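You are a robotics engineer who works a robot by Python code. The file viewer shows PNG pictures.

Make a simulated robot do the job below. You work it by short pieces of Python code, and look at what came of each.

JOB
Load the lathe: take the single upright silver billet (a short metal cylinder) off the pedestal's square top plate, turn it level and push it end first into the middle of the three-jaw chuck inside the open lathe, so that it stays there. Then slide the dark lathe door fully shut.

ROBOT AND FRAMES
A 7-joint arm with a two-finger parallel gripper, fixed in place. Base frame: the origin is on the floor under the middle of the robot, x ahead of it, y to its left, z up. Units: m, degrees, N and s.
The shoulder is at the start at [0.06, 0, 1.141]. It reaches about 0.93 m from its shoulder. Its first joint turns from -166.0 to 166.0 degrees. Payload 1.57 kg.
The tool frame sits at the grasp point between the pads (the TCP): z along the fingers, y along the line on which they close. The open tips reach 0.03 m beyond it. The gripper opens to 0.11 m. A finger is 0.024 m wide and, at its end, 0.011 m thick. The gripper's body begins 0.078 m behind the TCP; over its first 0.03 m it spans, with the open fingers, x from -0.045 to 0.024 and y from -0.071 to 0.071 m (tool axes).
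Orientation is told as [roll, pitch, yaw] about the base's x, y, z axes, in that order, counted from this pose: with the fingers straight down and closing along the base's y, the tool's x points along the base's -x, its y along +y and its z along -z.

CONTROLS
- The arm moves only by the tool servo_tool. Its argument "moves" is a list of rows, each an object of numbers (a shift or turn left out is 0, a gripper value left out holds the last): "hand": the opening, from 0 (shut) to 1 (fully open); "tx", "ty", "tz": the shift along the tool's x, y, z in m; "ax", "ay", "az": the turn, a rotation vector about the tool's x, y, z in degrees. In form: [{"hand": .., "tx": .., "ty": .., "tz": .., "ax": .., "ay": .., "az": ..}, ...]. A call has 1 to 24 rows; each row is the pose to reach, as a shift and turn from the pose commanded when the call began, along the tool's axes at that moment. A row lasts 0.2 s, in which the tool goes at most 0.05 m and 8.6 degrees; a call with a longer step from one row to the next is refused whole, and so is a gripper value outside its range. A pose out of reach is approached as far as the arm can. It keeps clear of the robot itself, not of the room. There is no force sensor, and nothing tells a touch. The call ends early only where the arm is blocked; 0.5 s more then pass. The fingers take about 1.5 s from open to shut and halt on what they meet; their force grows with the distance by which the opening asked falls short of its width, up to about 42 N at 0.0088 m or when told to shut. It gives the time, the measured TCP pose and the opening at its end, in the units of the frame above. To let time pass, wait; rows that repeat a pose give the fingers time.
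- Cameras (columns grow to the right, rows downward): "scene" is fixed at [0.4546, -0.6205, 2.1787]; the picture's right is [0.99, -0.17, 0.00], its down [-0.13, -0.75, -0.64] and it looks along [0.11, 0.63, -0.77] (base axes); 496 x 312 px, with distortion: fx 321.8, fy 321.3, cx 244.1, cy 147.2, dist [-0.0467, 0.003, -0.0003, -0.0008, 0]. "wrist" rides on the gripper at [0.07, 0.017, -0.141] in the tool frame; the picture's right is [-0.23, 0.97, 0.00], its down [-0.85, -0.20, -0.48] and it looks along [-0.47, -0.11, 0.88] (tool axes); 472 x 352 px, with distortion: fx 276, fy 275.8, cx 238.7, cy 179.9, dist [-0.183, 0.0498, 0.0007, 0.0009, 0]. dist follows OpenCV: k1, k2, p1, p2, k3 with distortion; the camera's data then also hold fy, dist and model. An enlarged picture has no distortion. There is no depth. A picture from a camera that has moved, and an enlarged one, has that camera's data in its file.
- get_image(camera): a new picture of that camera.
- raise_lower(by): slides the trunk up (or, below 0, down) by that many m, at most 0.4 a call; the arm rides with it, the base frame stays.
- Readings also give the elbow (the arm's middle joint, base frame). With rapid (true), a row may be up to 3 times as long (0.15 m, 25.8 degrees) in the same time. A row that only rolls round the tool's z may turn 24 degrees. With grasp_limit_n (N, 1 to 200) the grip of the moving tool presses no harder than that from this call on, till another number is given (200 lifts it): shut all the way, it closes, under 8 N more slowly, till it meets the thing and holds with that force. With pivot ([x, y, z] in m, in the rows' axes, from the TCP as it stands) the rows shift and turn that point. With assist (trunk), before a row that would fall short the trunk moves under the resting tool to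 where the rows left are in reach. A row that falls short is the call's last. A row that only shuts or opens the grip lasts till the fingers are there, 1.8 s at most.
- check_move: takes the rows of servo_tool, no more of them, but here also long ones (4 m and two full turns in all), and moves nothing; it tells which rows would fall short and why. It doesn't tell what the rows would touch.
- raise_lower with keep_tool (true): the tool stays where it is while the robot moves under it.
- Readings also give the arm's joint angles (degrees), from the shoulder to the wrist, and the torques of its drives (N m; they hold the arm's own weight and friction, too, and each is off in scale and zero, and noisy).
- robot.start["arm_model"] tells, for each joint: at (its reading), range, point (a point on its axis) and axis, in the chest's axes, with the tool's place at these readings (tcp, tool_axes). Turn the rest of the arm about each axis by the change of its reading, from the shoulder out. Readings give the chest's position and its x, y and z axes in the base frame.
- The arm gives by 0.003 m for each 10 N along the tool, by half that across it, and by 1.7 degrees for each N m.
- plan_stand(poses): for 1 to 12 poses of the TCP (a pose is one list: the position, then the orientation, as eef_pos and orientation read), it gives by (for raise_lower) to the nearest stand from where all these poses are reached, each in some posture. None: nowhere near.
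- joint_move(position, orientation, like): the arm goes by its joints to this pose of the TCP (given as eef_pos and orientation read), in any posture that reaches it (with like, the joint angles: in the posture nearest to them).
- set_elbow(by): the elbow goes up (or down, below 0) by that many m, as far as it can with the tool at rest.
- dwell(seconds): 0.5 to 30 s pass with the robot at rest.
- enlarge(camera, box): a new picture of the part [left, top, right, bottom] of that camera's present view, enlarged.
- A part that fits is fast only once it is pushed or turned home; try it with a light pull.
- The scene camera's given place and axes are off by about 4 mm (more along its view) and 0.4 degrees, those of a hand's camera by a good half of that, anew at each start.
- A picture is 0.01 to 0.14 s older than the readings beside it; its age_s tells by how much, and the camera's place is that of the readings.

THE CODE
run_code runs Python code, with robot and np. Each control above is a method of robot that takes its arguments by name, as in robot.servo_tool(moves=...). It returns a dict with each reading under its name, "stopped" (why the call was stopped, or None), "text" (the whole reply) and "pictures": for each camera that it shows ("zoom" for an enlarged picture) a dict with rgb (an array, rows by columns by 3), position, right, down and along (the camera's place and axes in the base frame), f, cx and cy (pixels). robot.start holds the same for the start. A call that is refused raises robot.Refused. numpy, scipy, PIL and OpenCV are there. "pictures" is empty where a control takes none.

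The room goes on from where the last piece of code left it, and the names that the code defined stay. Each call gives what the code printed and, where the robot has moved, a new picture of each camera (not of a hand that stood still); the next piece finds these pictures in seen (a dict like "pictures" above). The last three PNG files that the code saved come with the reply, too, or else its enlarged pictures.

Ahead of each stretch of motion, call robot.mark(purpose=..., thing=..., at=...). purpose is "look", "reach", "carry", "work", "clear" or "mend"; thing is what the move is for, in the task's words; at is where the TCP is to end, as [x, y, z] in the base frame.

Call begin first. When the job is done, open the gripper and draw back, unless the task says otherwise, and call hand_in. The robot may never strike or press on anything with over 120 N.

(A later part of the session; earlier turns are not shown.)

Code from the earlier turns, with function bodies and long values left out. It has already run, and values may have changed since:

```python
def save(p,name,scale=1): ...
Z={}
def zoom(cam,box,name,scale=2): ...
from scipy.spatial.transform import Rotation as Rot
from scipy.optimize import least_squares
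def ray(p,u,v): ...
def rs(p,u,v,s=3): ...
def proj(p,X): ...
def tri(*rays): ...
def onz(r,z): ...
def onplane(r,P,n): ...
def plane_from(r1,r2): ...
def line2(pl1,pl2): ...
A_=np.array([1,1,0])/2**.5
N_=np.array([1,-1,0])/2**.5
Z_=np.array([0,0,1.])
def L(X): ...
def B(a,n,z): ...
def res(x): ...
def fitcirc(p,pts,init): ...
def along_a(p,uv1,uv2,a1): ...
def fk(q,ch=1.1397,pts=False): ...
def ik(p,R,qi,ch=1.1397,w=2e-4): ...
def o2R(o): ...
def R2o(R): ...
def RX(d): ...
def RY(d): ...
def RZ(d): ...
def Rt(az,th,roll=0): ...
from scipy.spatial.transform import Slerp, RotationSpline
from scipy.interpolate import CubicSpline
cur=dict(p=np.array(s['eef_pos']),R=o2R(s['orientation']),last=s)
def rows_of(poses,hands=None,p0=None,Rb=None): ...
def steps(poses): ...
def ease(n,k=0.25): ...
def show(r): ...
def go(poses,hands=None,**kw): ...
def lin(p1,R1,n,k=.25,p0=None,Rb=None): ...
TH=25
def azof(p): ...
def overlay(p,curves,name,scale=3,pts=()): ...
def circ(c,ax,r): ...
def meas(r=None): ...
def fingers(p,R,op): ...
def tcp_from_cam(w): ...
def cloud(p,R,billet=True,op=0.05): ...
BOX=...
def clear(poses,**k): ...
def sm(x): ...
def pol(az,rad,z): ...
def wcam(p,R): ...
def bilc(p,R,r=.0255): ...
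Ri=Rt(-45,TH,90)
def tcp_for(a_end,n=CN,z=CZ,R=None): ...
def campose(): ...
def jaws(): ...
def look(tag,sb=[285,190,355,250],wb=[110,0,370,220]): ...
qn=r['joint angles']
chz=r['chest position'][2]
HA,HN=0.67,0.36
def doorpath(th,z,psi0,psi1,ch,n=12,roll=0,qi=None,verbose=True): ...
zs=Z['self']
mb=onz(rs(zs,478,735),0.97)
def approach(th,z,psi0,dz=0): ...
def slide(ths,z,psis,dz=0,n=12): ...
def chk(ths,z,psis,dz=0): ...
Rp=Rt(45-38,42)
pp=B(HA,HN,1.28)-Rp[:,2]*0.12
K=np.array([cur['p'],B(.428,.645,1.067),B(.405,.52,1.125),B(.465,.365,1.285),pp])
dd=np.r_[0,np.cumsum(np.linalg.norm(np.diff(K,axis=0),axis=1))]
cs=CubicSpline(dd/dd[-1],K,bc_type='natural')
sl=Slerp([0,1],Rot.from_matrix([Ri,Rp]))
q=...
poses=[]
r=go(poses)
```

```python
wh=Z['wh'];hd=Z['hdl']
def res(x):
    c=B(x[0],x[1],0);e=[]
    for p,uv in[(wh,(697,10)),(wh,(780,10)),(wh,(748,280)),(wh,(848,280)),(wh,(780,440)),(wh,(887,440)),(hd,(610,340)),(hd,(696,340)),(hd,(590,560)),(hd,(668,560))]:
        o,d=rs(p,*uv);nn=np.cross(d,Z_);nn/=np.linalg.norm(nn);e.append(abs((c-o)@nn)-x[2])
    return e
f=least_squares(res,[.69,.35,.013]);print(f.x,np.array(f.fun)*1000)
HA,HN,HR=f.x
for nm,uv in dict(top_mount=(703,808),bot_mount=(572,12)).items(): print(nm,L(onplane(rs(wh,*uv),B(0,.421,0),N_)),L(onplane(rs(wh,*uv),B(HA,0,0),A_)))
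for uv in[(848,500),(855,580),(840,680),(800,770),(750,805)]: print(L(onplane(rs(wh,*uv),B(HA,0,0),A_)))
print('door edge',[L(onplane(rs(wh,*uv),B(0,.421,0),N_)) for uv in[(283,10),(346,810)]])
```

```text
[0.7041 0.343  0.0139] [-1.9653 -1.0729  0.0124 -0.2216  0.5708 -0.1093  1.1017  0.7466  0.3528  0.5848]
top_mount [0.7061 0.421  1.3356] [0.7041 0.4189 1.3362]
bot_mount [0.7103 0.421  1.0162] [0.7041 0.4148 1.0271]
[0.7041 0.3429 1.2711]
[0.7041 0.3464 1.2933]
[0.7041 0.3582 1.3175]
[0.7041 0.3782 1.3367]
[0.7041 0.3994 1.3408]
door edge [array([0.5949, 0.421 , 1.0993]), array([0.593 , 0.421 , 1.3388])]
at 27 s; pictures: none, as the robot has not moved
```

```python
TR=0.696
def slide(ths,z,psis,n=18,tr=TR+.02,hn=None):
    out=[]
    for u in np.linspace(0,1,n+1):
        f=lambda v:np.interp(u,np.linspace(0,1,len(v)),v)
        out.append((B(HA-tr*u,HN if hn is None else hn,z),Rt(45-f(psis),f(ths))))
    return out
def chk(ths,z,psis,**k):
    P=slide(ths,z,psis,**k)
    t=robot.check_move(moves=rows_of(P))['text']
    print(ths,z,psis,'->',t[:150]);return t
for th in(40,45,50,55):
    for pe_ in(110,118,125,132):
        chk([th],1.262,[40,65,pe_])
```

```text
[40] 1.262 [40, 65, 110] -> would fall short: row 16, 17, 18, 19 (row 16: the arm would meet the robot's body; short by 0.02 m and 2.0 degrees; the last pose is in reach with the
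[40] 1.262 [40, 65, 118] -> would fall short: row 18, 19 (row 18: the arm would meet the robot's body; short by 0.031 m and 4.0 degrees; the last pose is in reach with the trunk 
[40] 1.262 [40, 65, 125] -> every row is in reach
[40] 1.262 [40, 65, 132] -> would fall short: row 16, 17, 18, 19 (row 16: joint 5 at its end (1 is at the shoulder); short by 0.01 m and 2.0 degrees; the last pose is in reach wi
[45] 1.262 [40, 65, 110] -> would fall short: row 16, 17, 18, 19 (row 16: the arm would meet the robot's body; short by 0.009 m and 1.0 degrees; the last pose is in reach with th
[45] 1.262 [40, 65, 118] -> would fall short: row 18, 19 (row 18: the arm would meet the robot's body; short by 0.018 m and 3.0 degrees; the last pose is in reach with the trunk 
[45] 1.262 [40, 65, 125] -> every row is in reach
[45] 1.262 [40, 65, 132] -> every row is in reach
[50] 1.262 [40, 65, 110] -> would fall short: row 17, 18, 19 (row 17: the arm would meet the robot's body; short by 0.02 m and 2.0 degrees; the last pose is in reach with the tru
[50] 1.262 [40, 65, 118] -> every row is in reach
[50] 1.262 [40, 65, 125] -> every row is in reach
[50] 1.262 [40, 65, 132] -> every row is in reach
[55] 1.262 [40, 65, 110] -> would fall short: row 1 (row 1: the arm is stretched; short by 0.019 m and 2.0 degrees; the last pose is in reach with the trunk moved by -0.05 m; wit
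[55] 1.262 [40, 65, 118] -> would fall short: row 1 (row 1: the arm is stretched; short by 0.019 m and 2.0 degrees; another posture of the arm reaches the last pose; with assist 
[55] 1.262 [40, 65, 125] -> would fall short: row 1 (row 1: the arm is stretched; short by 0.019 m and 2.0 degrees; another posture of the arm reaches the last pose; with assist 
[55] 1.262 [40, 65, 132] -> would fall short: row 1 (row 1: the arm is stretched; short by 0.019 m and 2.0 degrees; another posture of the arm reaches the last pose; with assist
at 27 s; pictures: scene, wrist
```

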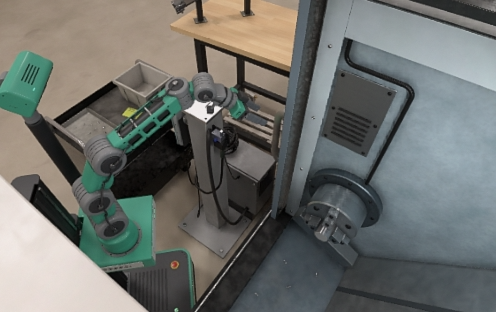

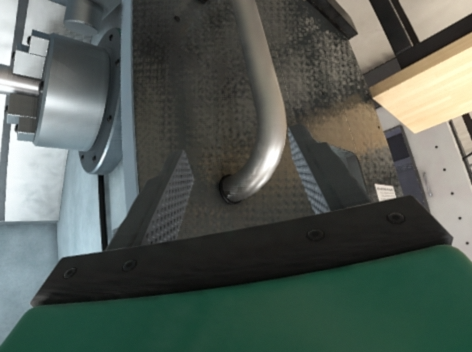

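```python
ZH=1.256;THD=50
def psi_of(u): return 40+ 17*u + 66*u*u   # 40 .. 65 .. 123
def dpose(d_): return (B(HA-d_,HN,ZH),Rt(45-psi_of(min(d_/TR,1.0)),THD))
q=r['joint angles']
for d_ in np.linspace(0,TR+.015,15):
    p,R=dpose(d_);q,e,er=ik(p,R,q,1.132);_,_,P=fk(q,1.132,True);print(round(d_,3),q.round(0),round(e,4),P[2].round(2),P[3].round(2),'mast',np.linalg.norm(P[3][:2]-mb[:2]).round(2))
print(robot.check_move(moves=rows_of([dpose(d_) for d_ in np.linspace(0,TR+.015,24)]))['text'])
ph,Rh=dpose(0);p0=cur['p'].copy();sl=Slerp([0,1],Rot.from_matrix([cur['R'],Rh]))
poses=[]
for u in ease(8,.35):
    c1=p0+(ph-Rh[:,2]*.11-p0)*.7;c2=ph-Rh[:,2]*0.08
    poses.append(((1-u)**3*p0+3*u*(1-u)**2*c1+3*u*u*(1-u)*c2+u**3*ph,sl(min(1,u*1.3)).as_matrix()))
HC=[B(HA,HN,z) for z in np.linspace(1.09,1.275,40)]+[B(HA,HN+.062*(1-np.cos(b)),1.275+.062*np.sin(b)) for b in np.linspace(0,np.pi/2,20)]+[B(HA,.42,1.337)]
HC=np.array(HC)
def fdist(p,R,op):
    X=(HC-p)@R;ds=[]
    for lo,hi in[([-.014,op/2,-.08],[.014,op/2+.014,.03]),([-.014,-op/2-.014,-.08],[.014,-op/2,.03]),([-.045,-.071,-.15],[.024,.071,-.078])]:
        ds.append(np.linalg.norm(np.maximum(0,np.maximum(np.array(lo)-X,X-np.array(hi))),axis=1).min()-.0135)
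    return np.round(ds,4)
for p,R in poses: print(L(p),fdist(p,R,.068))
for d_ in(0,.35,.7):
    p,R=dpose(d_);print(fdist(dpose(0)[0],R,.027))
print(steps(poses),robot.check_move(moves=rows_of(poses))['text'])
```

```text
0.0 [-29.  37.   7.  37.  29.  59.  -7.] 0.0 [0.14 0.04 1.26] [0.26 0.11 1.35] mast 0.34
0.051 [-27.  19.  15.  53.  25.  52.  -2.] 0.0 [0.11 0.02 1.28] [0.21 0.08 1.39] mast 0.3
0.102 [-25.   7.  19.  65.  24.  49.   1.] 0.0 [0.08 0.01 1.29] [0.17 0.05 1.41] mast 0.26
0.152 [-24.  -3.  21.  75.  25.  47.   2.] 0.0 [ 0.05 -0.    1.29] [0.13 0.03 1.42] mast 0.23
0.203 [-23. -11.  23.  83.  27.  46.   3.] 0.0 [ 0.03 -0.01  1.29] [0.09 0.01 1.43] mast 0.21
0.254 [-23. -19.  23.  90.  30.  46.   3.] 0.0 [ 0.01 -0.02  1.28] [ 0.06 -0.    1.43] mast 0.19
0.305 [-22. -26.  23.  96.  35.  47.   4.] 0.0 [-0.   -0.03  1.27] [ 0.03 -0.01  1.43] mast 0.18
0.356 [-22. -31.  23. 102.  40.  47.   3.] 0.0 [-0.02 -0.03  1.27] [-0.   -0.03  1.43] mast 0.18
0.406 [-22. -36.  22. 107.  47.  48.   3.] 0.0 [-0.03 -0.03  1.26] [-0.03 -0.04  1.42] mast 0.18
0.457 [-21. -40.  21. 110.  55.  49.   1.] 0.0 [-0.03 -0.04  1.25] [-0.05 -0.04  1.41] mast 0.18
0.508 [-20. -43.  20. 113.  62.  50.   0.] 0.0 [-0.04 -0.04  1.25] [-0.07 -0.05  1.41] mast 0.18
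0.559 [-17. -45.  18. 115.  69.  50.  -1.] 0.0 [-0.05 -0.03  1.24] [-0.08 -0.04  1.4 ] mast 0.18
0.609 [-12. -46.  18. 116.  74.  50.  -2.] 0.0 [-0.05 -0.02  1.24] [-0.09 -0.03  1.4 ] mast 0.17
0.66 [ -4. -46.  18. 117.  76.  50.  -2.] 0.0 [-0.05 -0.01  1.24] [-0.09 -0.01  1.4 ] mast 0.15
0.711 [  8. -47.  18. 117.  72.  51.  -3.] 0.0 [-0.05  0.02  1.24] [-0.1   0.02  1.39] mast 0.12
every row is in reach
[0.6033 0.3046 1.3588] [0.0744 0.0878 0.1752]
[0.6139 0.3038 1.3536] [0.0661 0.0769 0.165 ]
[0.6311 0.3048 1.3426] [0.0516 0.0584 0.1455]
[0.6503 0.3097 1.3259] [0.0345 0.0381 0.1193]
[0.67   0.3187 1.304 ] [0.0206 0.024  0.0873]
[0.6884 0.3307 1.2794] [0.0198 0.0209 0.0539]
[0.7001 0.3397 1.2622] [0.0205 0.0203 0.0317]
[0.7041 0.343  1.256 ] [0.0205 0.0202 0.0238]
[ 0.     -0.0001  0.0238]
[0.     0.     0.0277]
[-0.      0.      0.0269]
(np.float64(0.03295361616161933), np.float64(2.055806449082383)) every row is in reach
at 27 s; pictures: scene, wrist
```

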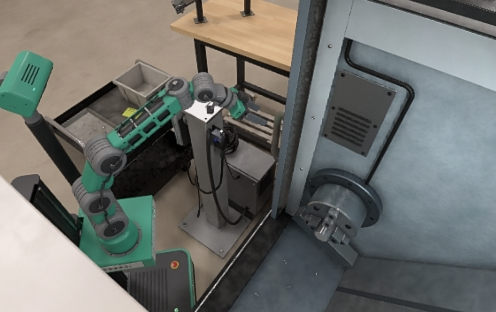

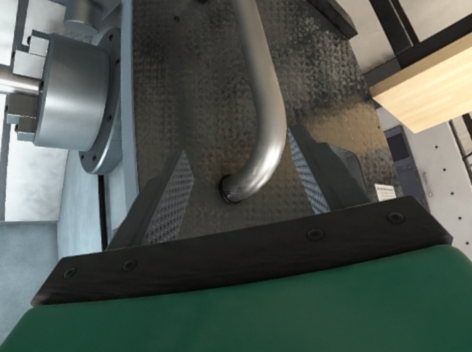

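```python
tqh=np.array(r['joint torques'])
r=go(poses+[poses[-1]],hands=[.62]*5+[.56,.5,.45,0.0],grasp_limit_n=28)
pc,Rw,w=campose();print(L(pc))
z=zoom('wrist',[90,0,380,250],'wh2',3);overlay(z,[HC],'wh2.png')
z=zoom('scene',[230,70,320,170],'sh2',3);overlay(z,[HC],'sh2.png')
```

```text
steps (np.float64(0.03295361616161933), np.float64(2.055806449082383)) 9
clock: 30.4
eef_pos: [0.7407, 0.2563, 1.2552]
orientation: [0.0, -39.8, 5.0]
opening: 0.0299
joint angles: [-28.5, 36.8, 8.1, 34.6, 30.0, 59.6, -8.0]
joint torques: [-1.24, -22.67, -14.49, -9.94, -0.94, -0.97, 0.17]
elbow: [0.2594, 0.1084, 1.3402]
joints allow a turn about the tool's z of: [200.0, -160.0]
trunk travel left (down, up): [-0.538, 0.052]
chest position: [0.0004, -0.0001, 1.1318]
chest axes: [[1.0, -0.0005, 0.0001], [0.0005, 1.0, 0.0003], [-0.0001, -0.0003, 1.0]]
L [0.705  0.3425 1.2552] err [ 0.0003  0.001  -0.0008] rot err [-0.0174  0.1992  0.    ] stopped None
[0.7041 0.3438 1.2547]
wh2 (351, 472, 3) {'position': array([0.5958, 0.2591, 1.3177]), 'right': array([0.0895, 0.985 , 0.1472]), 'down': array([ 0.3686, -0.1701,  0.9139]), 'along': array([ 0.9253, -0.0275, -0.3783]), 'f': 342.7, 'cx': 242.4, 'cy': 257.4, 'age_s': 0.044}
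sh2 (312, 496, 3) {'position': array([ 0.4546, -0.6205,  2.1787]), 'right': array([ 0.9857, -0.1682,  0.    ]), 'down': array([-0.1287, -0.7541, -0.6441]), 'along': array([ 0.1084,  0.6349, -0.765 ]), 'f': 996.5, 'cx': 151.5, 'cy': 240.5, 'age_s': 0.05}
at 30 s; pictures: scene, wrist, wh2.png, sh2.png
```

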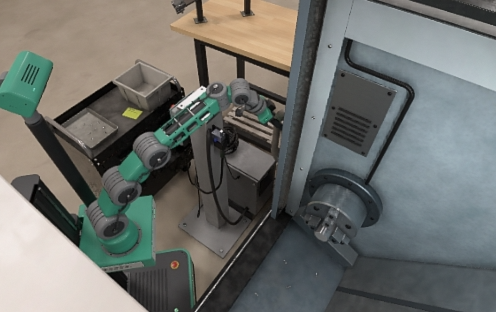

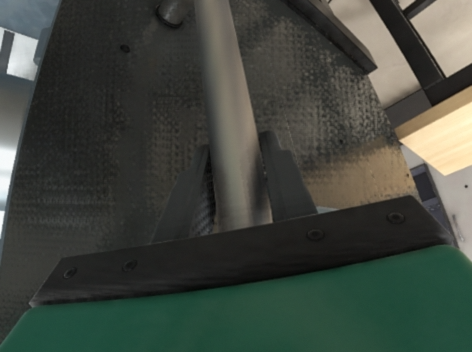

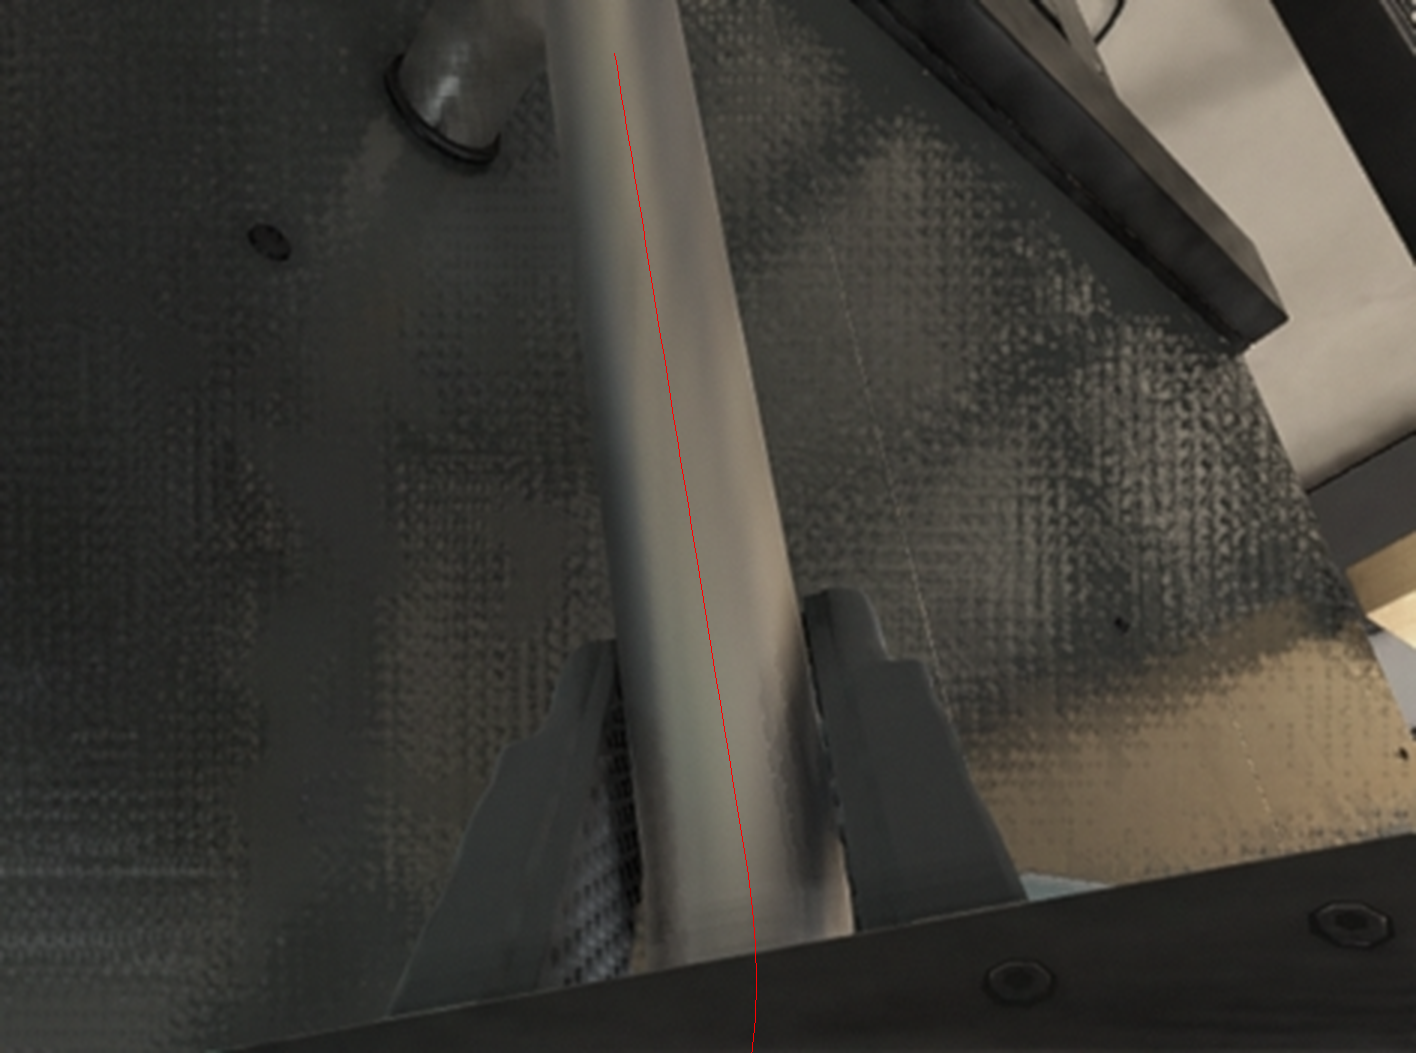

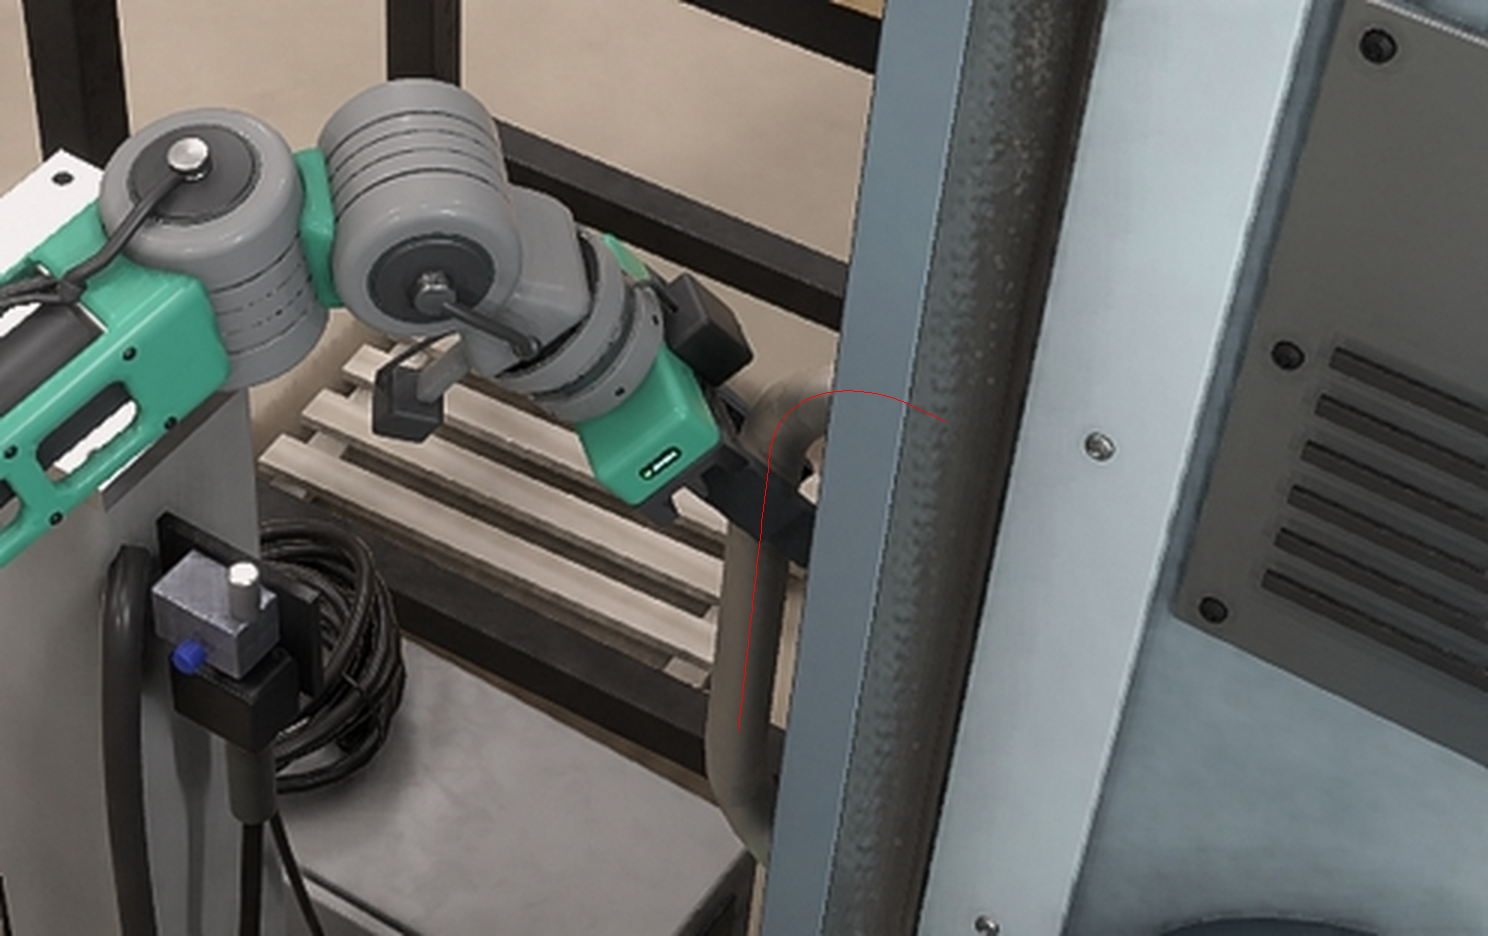

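```python
robot.mark(purpose='work',thing='lathe door',at=dpose(TR)[0].round(4).tolist())
poses=[dpose(0.36*u) for u in ease(17,.25)]
r=go(poses)
pc,Rw,w=campose();print(L(pc))
Sx=robot.get_image(camera='scene')['pictures']['scene'];save(Sx,'sx.png',3)
z=zoom('wrist',[90,0,380,250],'wh3',3);overlay(z,[HC-A_*.36],'wh3.png')
```

```text
steps (np.float64(0.028202764976958648), np.float64(2.9391305693832583)) 17
clock: 34.0
eef_pos: [0.4858, 0.0092, 1.255]
orientation: [0.0, -39.3, -19.9]
opening: 0.0296
joint angles: [-21.9, -35.1, 28.6, 98.6, 40.1, 49.0, 2.4]
joint torques: [9.94, -8.12, -10.85, -10.28, 4.56, -2.89, 0.37]
elbow: [-0.0086, -0.0252, 1.4173]
joints allow a turn about the tool's z of: [160.0, -170.0]
trunk travel left (down, up): [-0.538, 0.052]
chest position: [-0.0001, 0.0024, 1.1309]
chest axes: [[1.0, 0.0, 0.0001], [0.0, 1.0, -0.0024], [-0.0001, 0.0024, 1.0]]
L [0.35  0.337 1.255] err [-0.0001  0.0084 -0.001 ] rot err [0.2472 0.6549 1.5506] stopped None
[0.346  0.3367 1.2545]
wh3 (351, 472, 3) {'position': array([0.3547, 0.0751, 1.3175]), 'right': array([0.4976, 0.8554, 0.1439]), 'down': array([ 0.2671, -0.3089,  0.9128]), 'along': array([ 0.8253, -0.4157, -0.3822]), 'f': 342.7, 'cx': 242.4, 'cy': 257.4, 'age_s': 0.035}
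at 34 s; pictures: scene, wrist, sx.png, wh3.png
```

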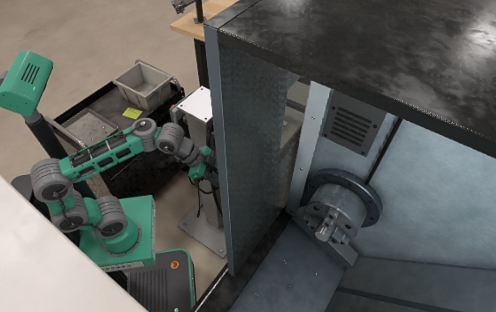

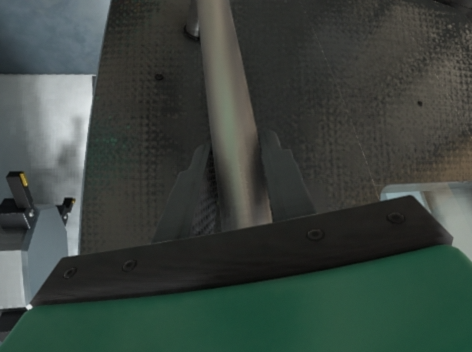

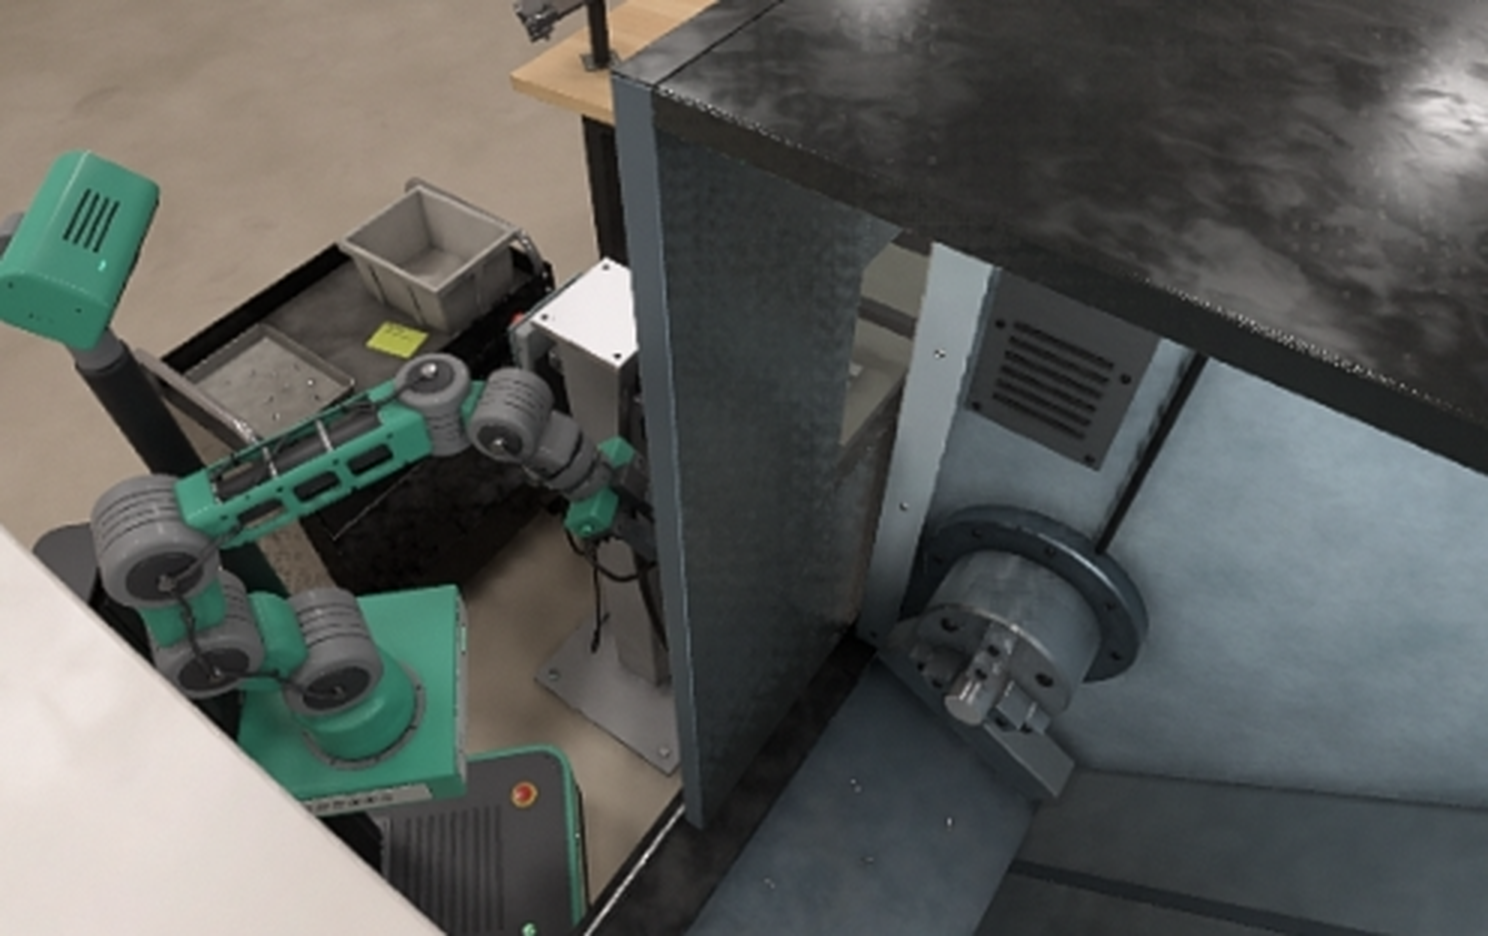

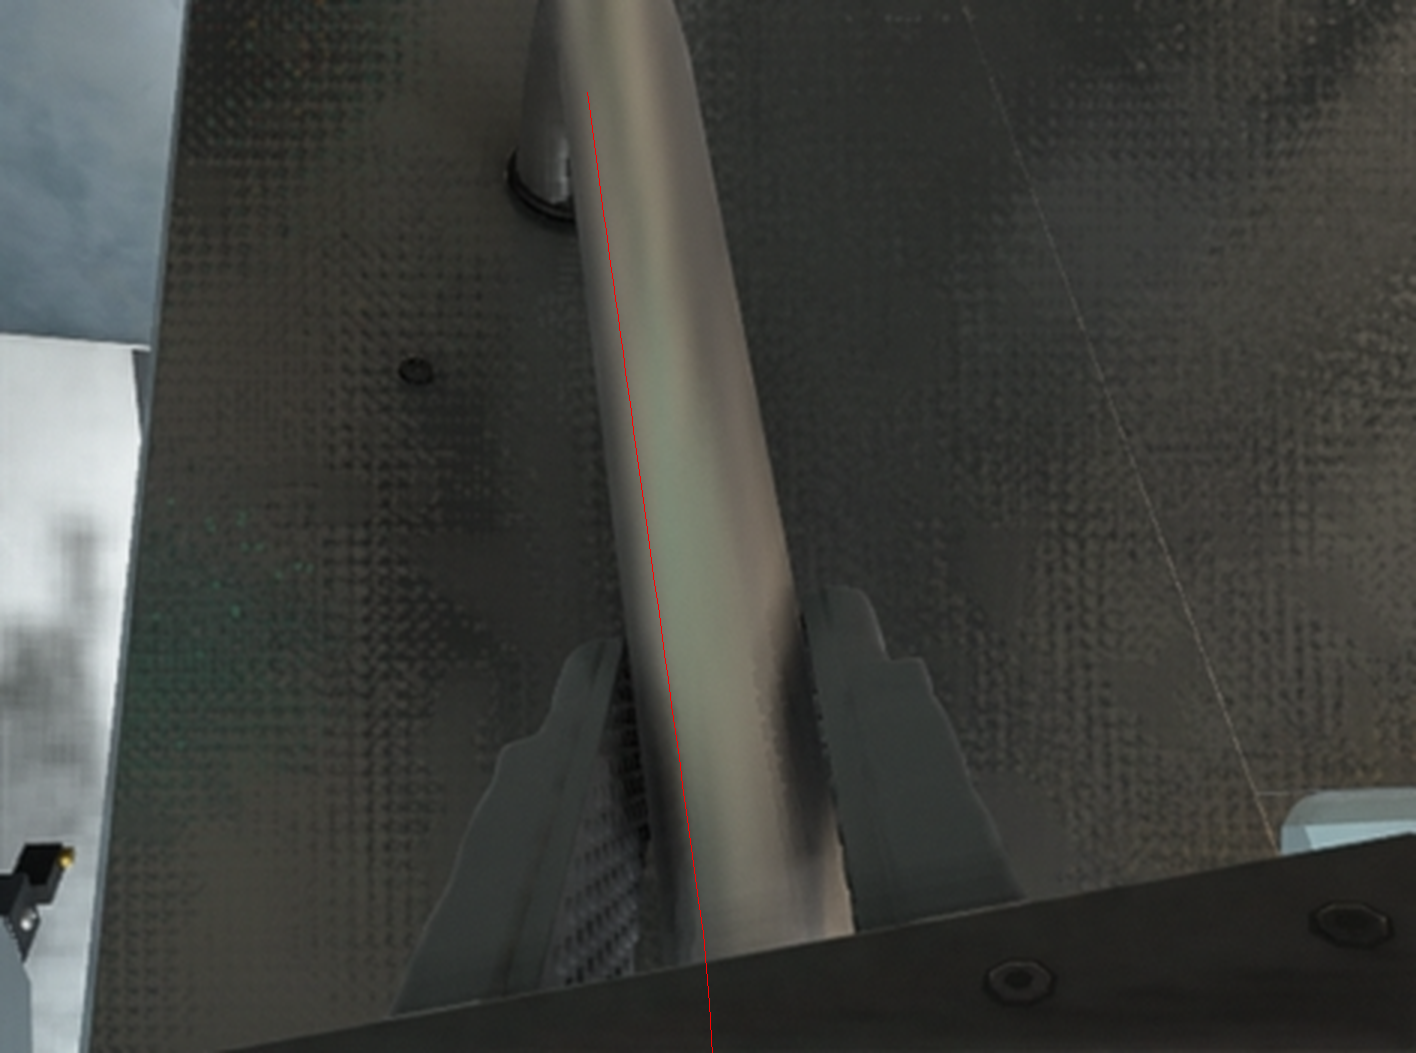

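```python
z=zoom('scene',[205,245,265,295],'edge',3)
zb=zoom('scene',[295,190,355,245],'sb2',3)
print('billet diff',np.abs(zb['rgb'].astype(float)-Z['sb']['rgb'].astype(float))[220:300,180:280].mean())
print('edge',L(onz(rs(Sx,686,815),.712)),L(onplane(rs(Sx,612,72),B(0,.421,0),N_)))
w3=Z['wh3']
def barfit(p,uvs):
    def res(x):
        c=B(x[0],x[1],0);e=[]
        for uv in uvs:
            o,d=rs(p,*uv);nn=np.cross(d,Z_);nn/=np.linalg.norm(nn);e.append(abs((c-o)@nn)-.015)
        return e
    pc_=L(cur['p']);return least_squares(res,pc_[:2]).x
print('bar now',barfit(w3,[(593,380),(757,380),(622,600),(797,600)]))
print('door edge by wrist',[L(onplane(rs(w3,*uv),B(0,.421,0),N_)) for uv in[(186,20),(92,1030)]])
print(robot.check_move(moves=rows_of([(dpose(d_)[0]+N_*.002,dpose(d_)[1]) for d_ in np.linspace(.38,TR+.025,16)]))['text'])
```

```text
edge (312, 496, 3) {'position': array([ 0.4546, -0.6205,  2.1787]), 'right': array([ 0.9857, -0.1682,  0.    ]), 'down': array([-0.1287, -0.7541, -0.6441]), 'along': array([ 0.1084,  0.6349, -0.765 ]), 'f': 1956.7, 'cx': 303.5, 'cy': -598.4, 'age_s': 0.108}
sb2 (312, 496, 3) {'position': array([ 0.4546, -0.6205,  2.1787]), 'right': array([ 0.9857, -0.1682,  0.    ]), 'down': array([-0.1287, -0.7541, -0.6441]), 'along': array([ 0.1084,  0.6349, -0.765 ]), 'f': 1789.3, 'cx': -205.9, 'cy': -239.1, 'age_s': 0.108}
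billet diff 7.306333333333333
edge [0.2497 0.4132 0.712 ] [0.2468 0.421  1.9083]
bar now [0.3527 0.341 ]
door edge by wrist [array([0.2434, 0.421 , 0.9644]), array([0.243 , 0.421 , 1.2697])]
every row is in reach
at 34 s; pictures: scene, wrist, edge.png, sb2.png
```

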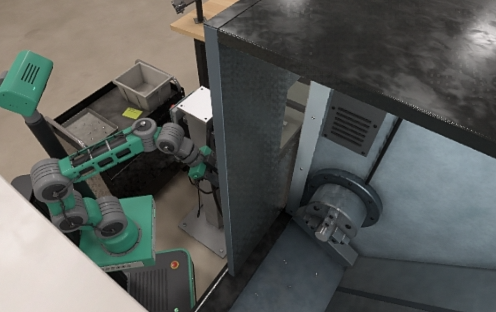

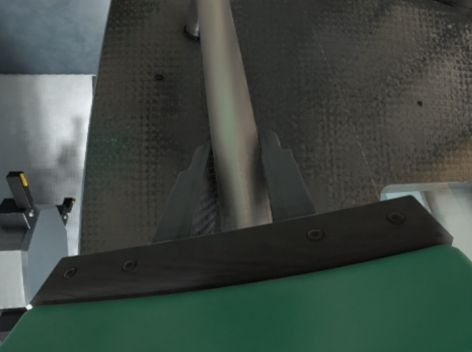

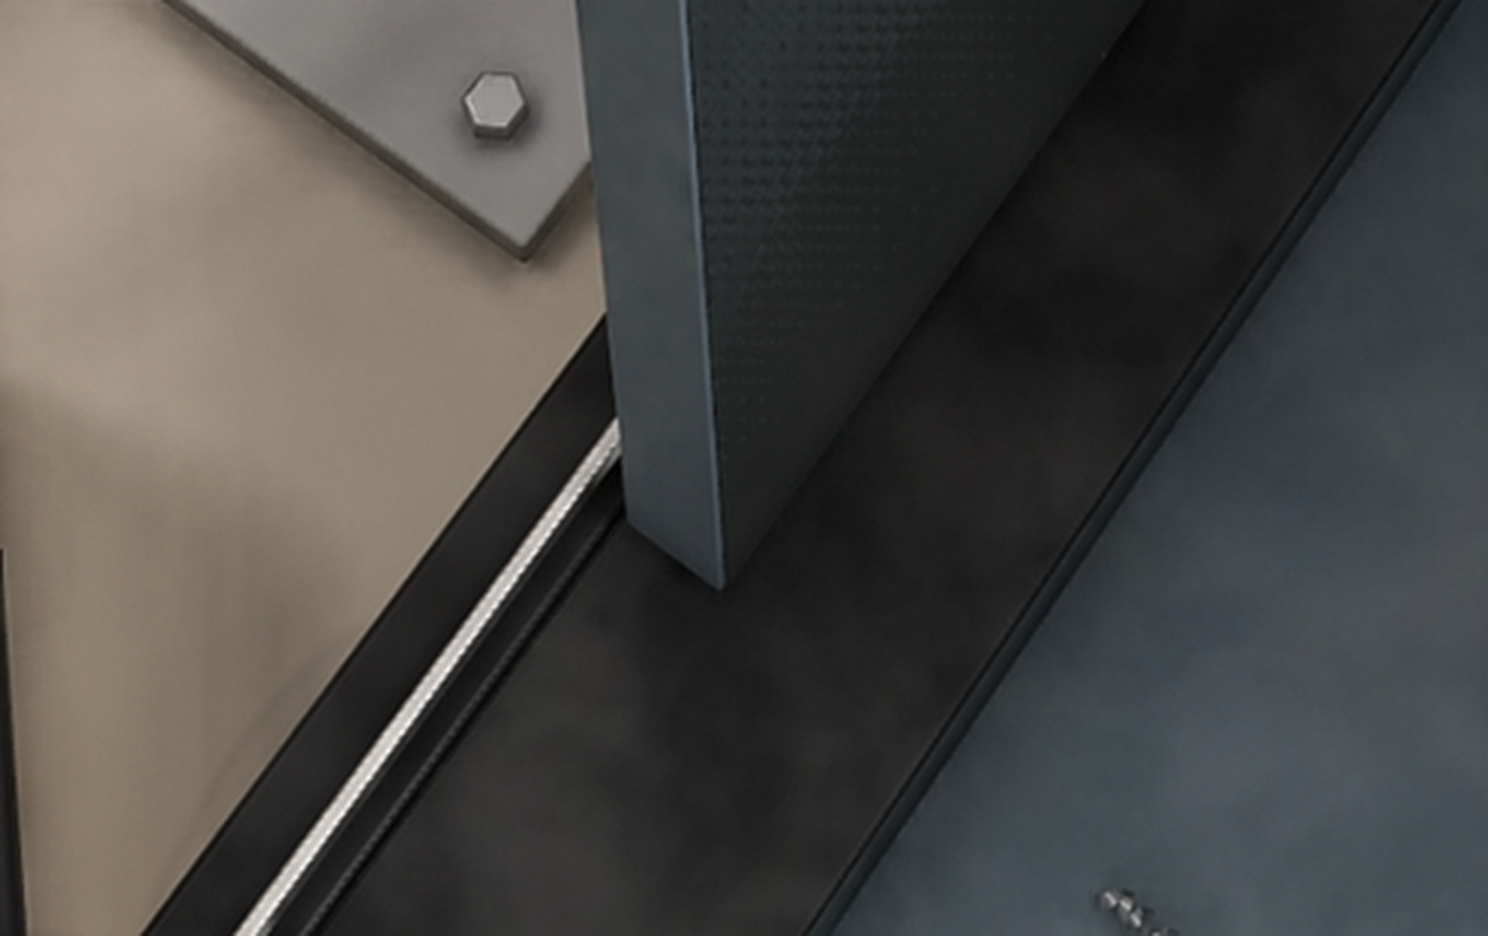

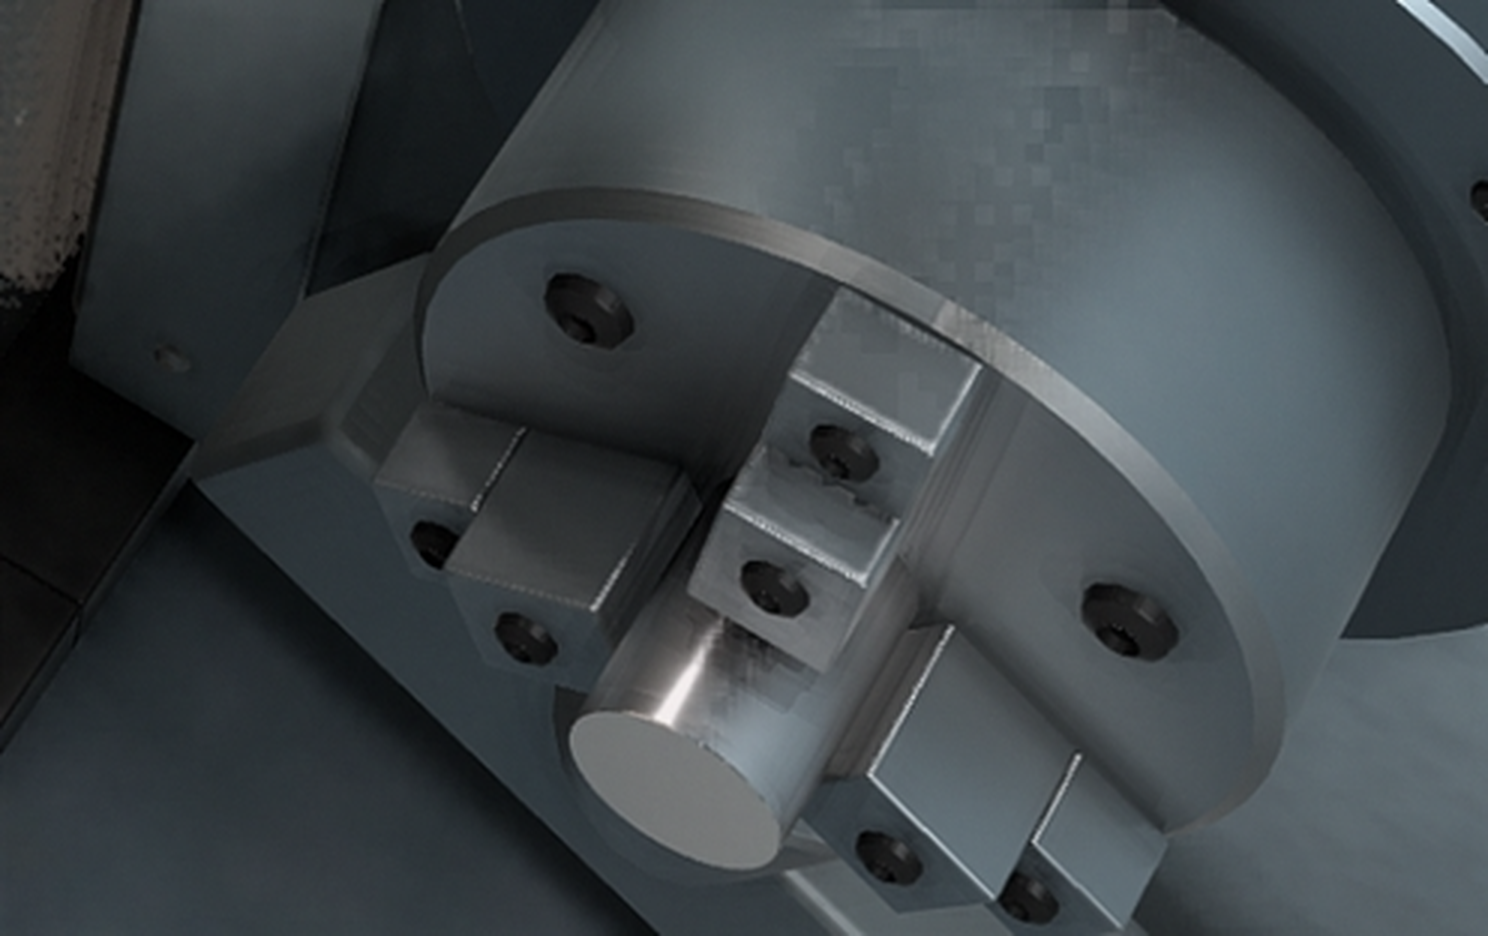

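```python
def dp2(d_):
    p,R=dpose(d_);return p+N_*.002*min(1,(d_-.36)/.05),R
poses=[dp2(0.36+(0.690-.36)*u) for u in ease(18,.3)]
r=go(poses)
pc,Rw,w=campose();print(L(pc));save(w,'wx.png',3)
Sx=robot.get_image(camera='scene')['pictures']['scene'];save(Sx,'sx.png',3)
```

```text
steps (np.float64(0.02612903225806455), np.float64(5.027332309660605)) 18
clock: 36.9
eef_pos: [0.3404, -0.1445, 1.2562]
orientation: [0.0, -39.5, -51.9]
opening: 0.0296
joint angles: [-16.2, -47.5, 22.9, 112.5, 70.3, 51.2, -3.0]
joint torques: [0.22, -1.04, -5.56, -8.23, -0.98, -0.85, -0.13]
elbow: [-0.0826, -0.0393, 1.3925]
joints allow a turn about the tool's z of: [0.0, -170.0]
trunk travel left (down, up): [-0.538, 0.052]
chest position: [0.0004, 0.0009, 1.1313]
chest axes: [[1.0, -0.0034, -0.0001], [0.0034, 1.0, -0.0008], [0.0001, 0.0008, 1.0]]
stopped in row 13: the arm was blocked; the commanded pose is now the measured one
L [0.1385 0.3429 1.2562] err [0.0865 0.0895 0.0002] rot err [ 0.4541  0.2185 24.8203] stopped stopped in row 13: the arm was blocked; the commanded pose is now the measured one
[0.0843 0.3134 1.255 ]
at 37 s; pictures: scene, wrist, wx.png, sx.png
```

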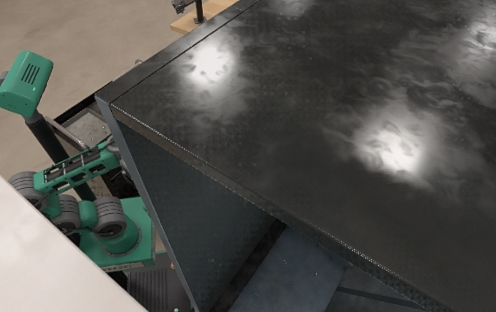

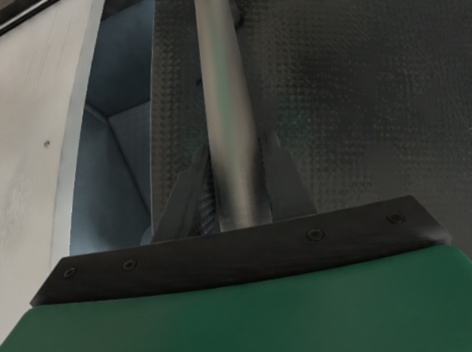

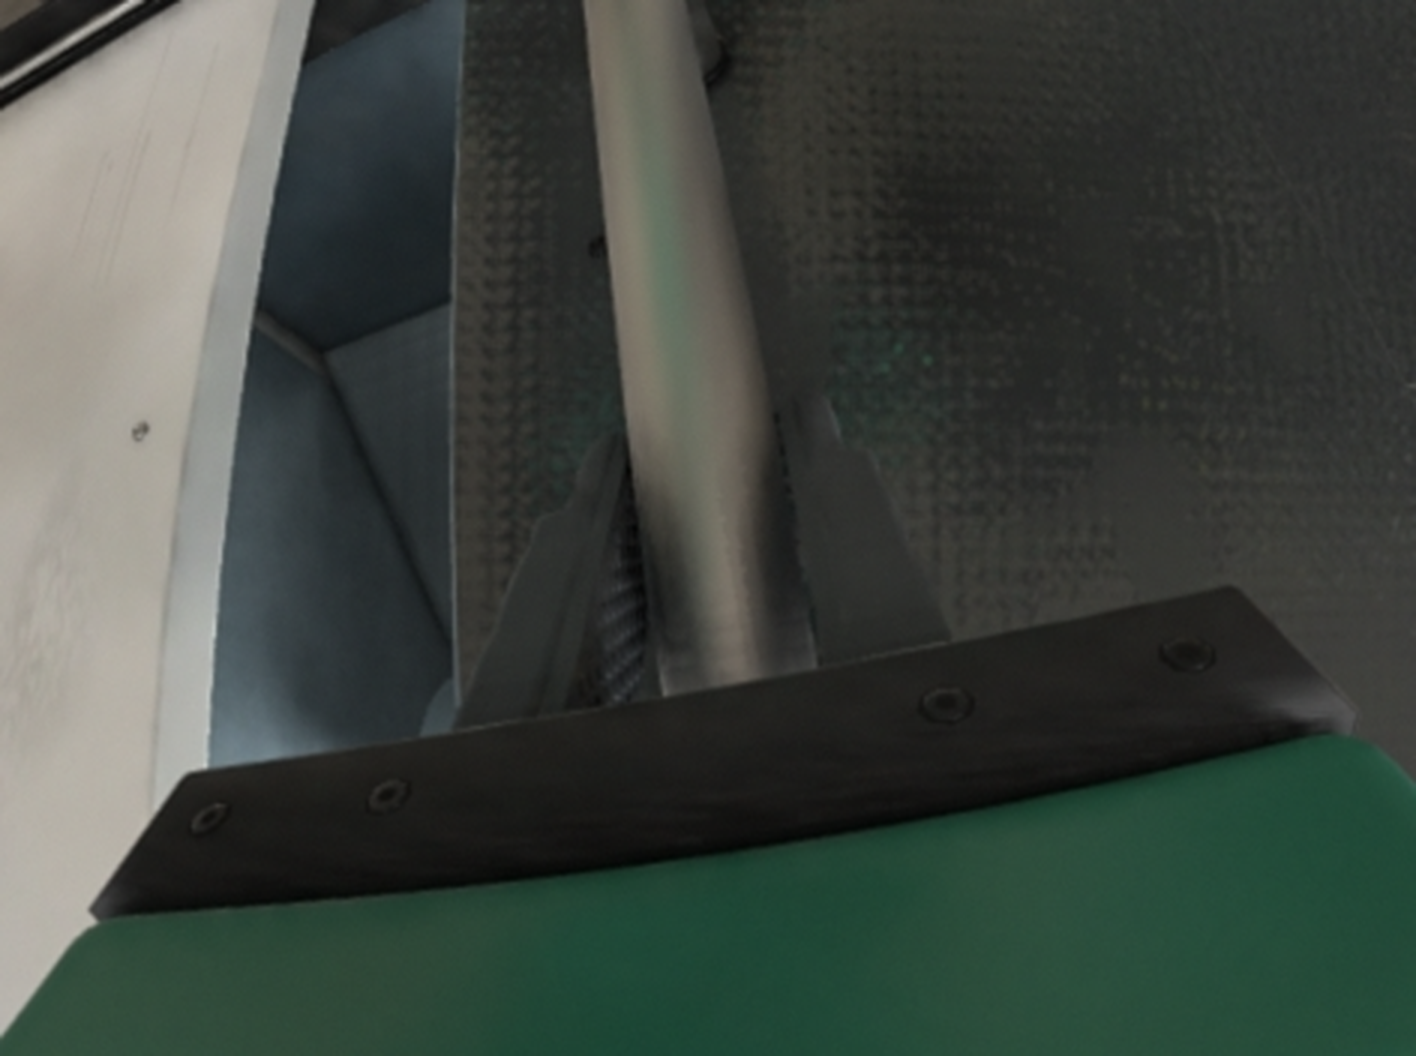

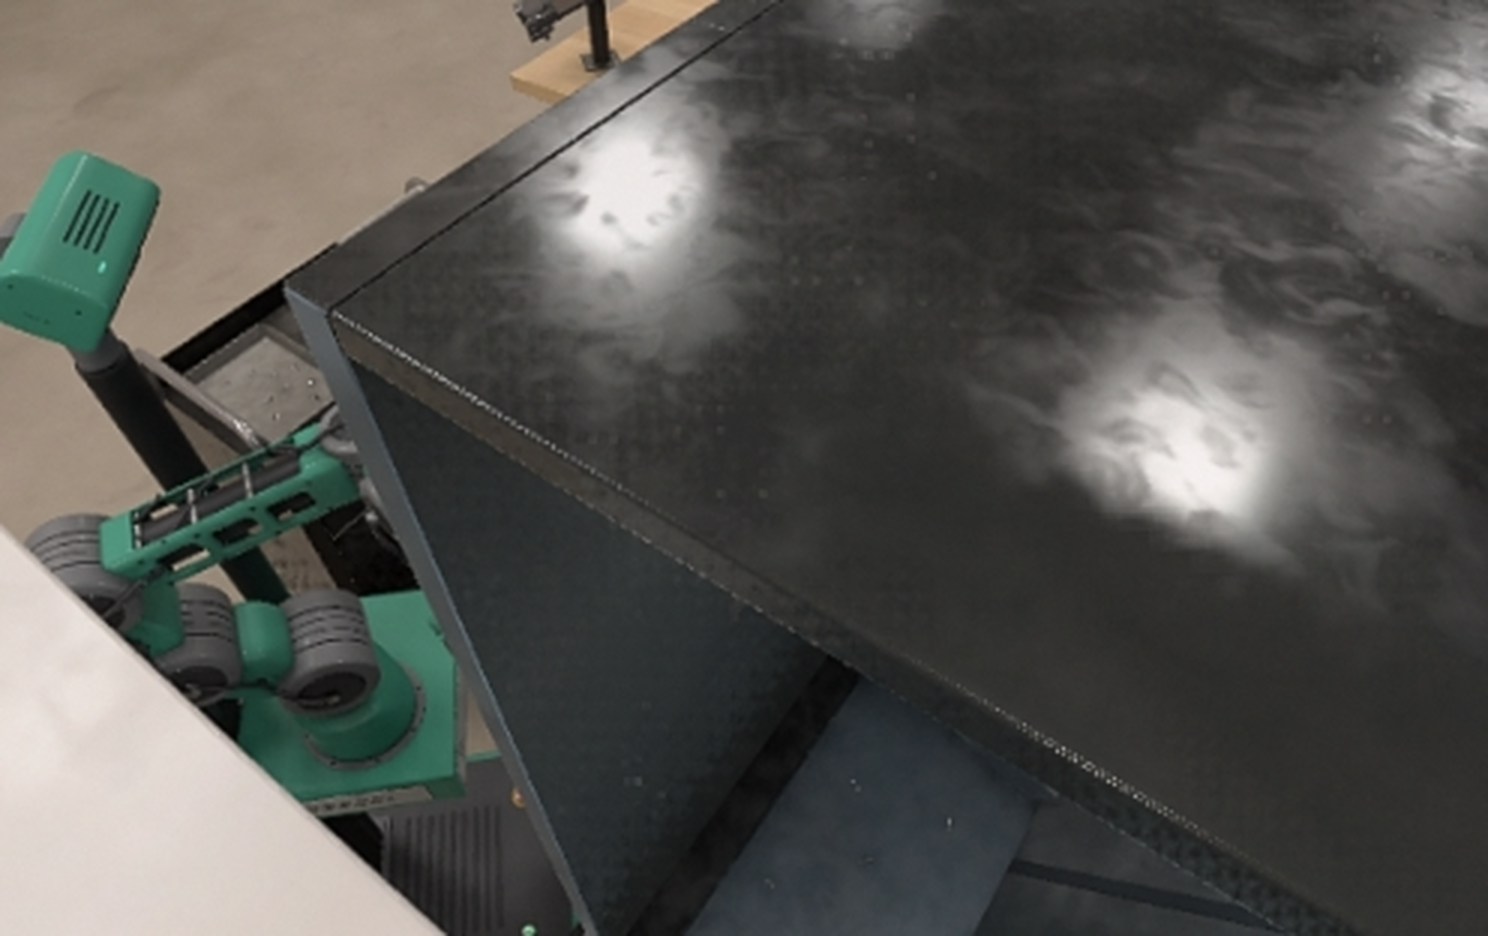

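```python
cur['p'],cur['R']=meas()
qb=r['joint angles'];chz=r['chest position'][2]
_,_,P=fk(qb,chz,True);print(P)
rb=onz(rs(zs,420,790),0.99);print('rail bottom',rb,'rail top',tri((rb,Z_),rs(zs,270,643)))
zt=tri((rb,Z_),rs(zs,270,643))[0][2]
for dz in(0.02,0.05):
    print([onz(rs(zs,*uv),zt+dz).round(3) for uv in[(268,592),(165,603),(150,625),(250,635),(232,695)]])
print('door edge',[L(onplane(rs(w,*uv),B(0,.421,0),N_)) for uv in[(463,10),(455,690)]],L(onplane(rs(Sx,285,288),B(0,.421,0),N_)))
print('frame edge',[L(onplane(rs(w,*uv),B(0,.414,0),N_)) for uv in[(275,10),(158,760)]])
z=zoom('scene',[0,130,150,270],'self2',3)
def jac(q,ch):
    p,R,P=fk(q,ch,True);J=[]
    for i in range(7):
        q2=np.array(q,float);q2[i]+=.01;p2,R2=fk(q2,ch);J.append(np.r_[p2-p,Rot.from_matrix(R2@R.T).as_rotvec()]/np.radians(.01))
    return np.array(J).T
for q in([-21.9,-35.1,28.6,98.6,40.1,49.0,2.4],qb):
    J=jac(q,chz);print('per N -a',J[:3].T@-A_,'per N +n',J[:3].T@N_,'per Nm cw',J[3:].T@-Z_,'sv',np.linalg.svd(J)[1][-1])
```

```text
[[ 0.06   -0.0001  0.9673]
 [ 0.06   -0.0001  1.1314]
 [-0.0507 -0.0323  1.2371]
 [-0.0808 -0.0411  1.3947]
 [ 0.199   0.0402  1.4425]
 [ 0.2442 -0.0224  1.4435]
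 [ 0.2718 -0.0574  1.3895]]
rail bottom [-0.1181  0.0701  0.99  ] rail top (array([-0.122 ,  0.0667,  1.2775]), [0.0052, 0.0052])
[array([-0.127,  0.102,  1.298]), array([-0.21 ,  0.105,  1.298]), array([-0.215,  0.083,  1.298]), array([-0.131,  0.059,  1.298]), array([-0.131,  0.002,  1.298])]
[array([-0.107,  0.078,  1.328]), array([-0.187,  0.08 ,  1.328]), array([-0.193,  0.06 ,  1.328]), array([-0.111,  0.036,  1.328]), array([-0.111, -0.019,  1.328])]
door edge [array([0.0303, 0.421 , 0.8979]), array([0.0284, 0.421 , 1.2521])] [0.0286 0.421  1.9076]
frame edge [array([-0.1038,  0.414 ,  0.8075]), array([-0.1013,  0.414 ,  1.2574])]
self2 (312, 496, 3) {'position': array([ 0.4546, -0.6205,  2.1787]), 'right': array([ 0.9857, -0.1682,  0.    ]), 'down': array([-0.1287, -0.7541, -0.6441]), 'along': array([ 0.1084,  0.6349, -0.765 ]), 'f': 692.3, 'cx': 596.0, 'cy': 37.7, 'age_s': 0.104}
per N -a [ 0.2962 -0.114   0.0037  0.1505  0.2111  0.088  -0.0001] per N +n [ 0.3058  0.0486 -0.0017 -0.0643  0.1067 -0.166   0.    ] per Nm cw [ 1.     -0.0001 -0.0001 -0.0001  0.9993  0.0235  0.7726] sv 0.13780530061897922
per N -a [ 0.2996 -0.1092 -0.0166  0.1215  0.2264 -0.0349 -0.0001] per N +n [ 0.0965  0.06    0.0091 -0.0669 -0.0362 -0.1844  0.0001] per Nm cw [ 1.     -0.0001 -0.0001 -0.0001  0.9993 -0.0345  0.7712] sv 0.0930931789403113
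at 37 s; pictures: self2.png
```

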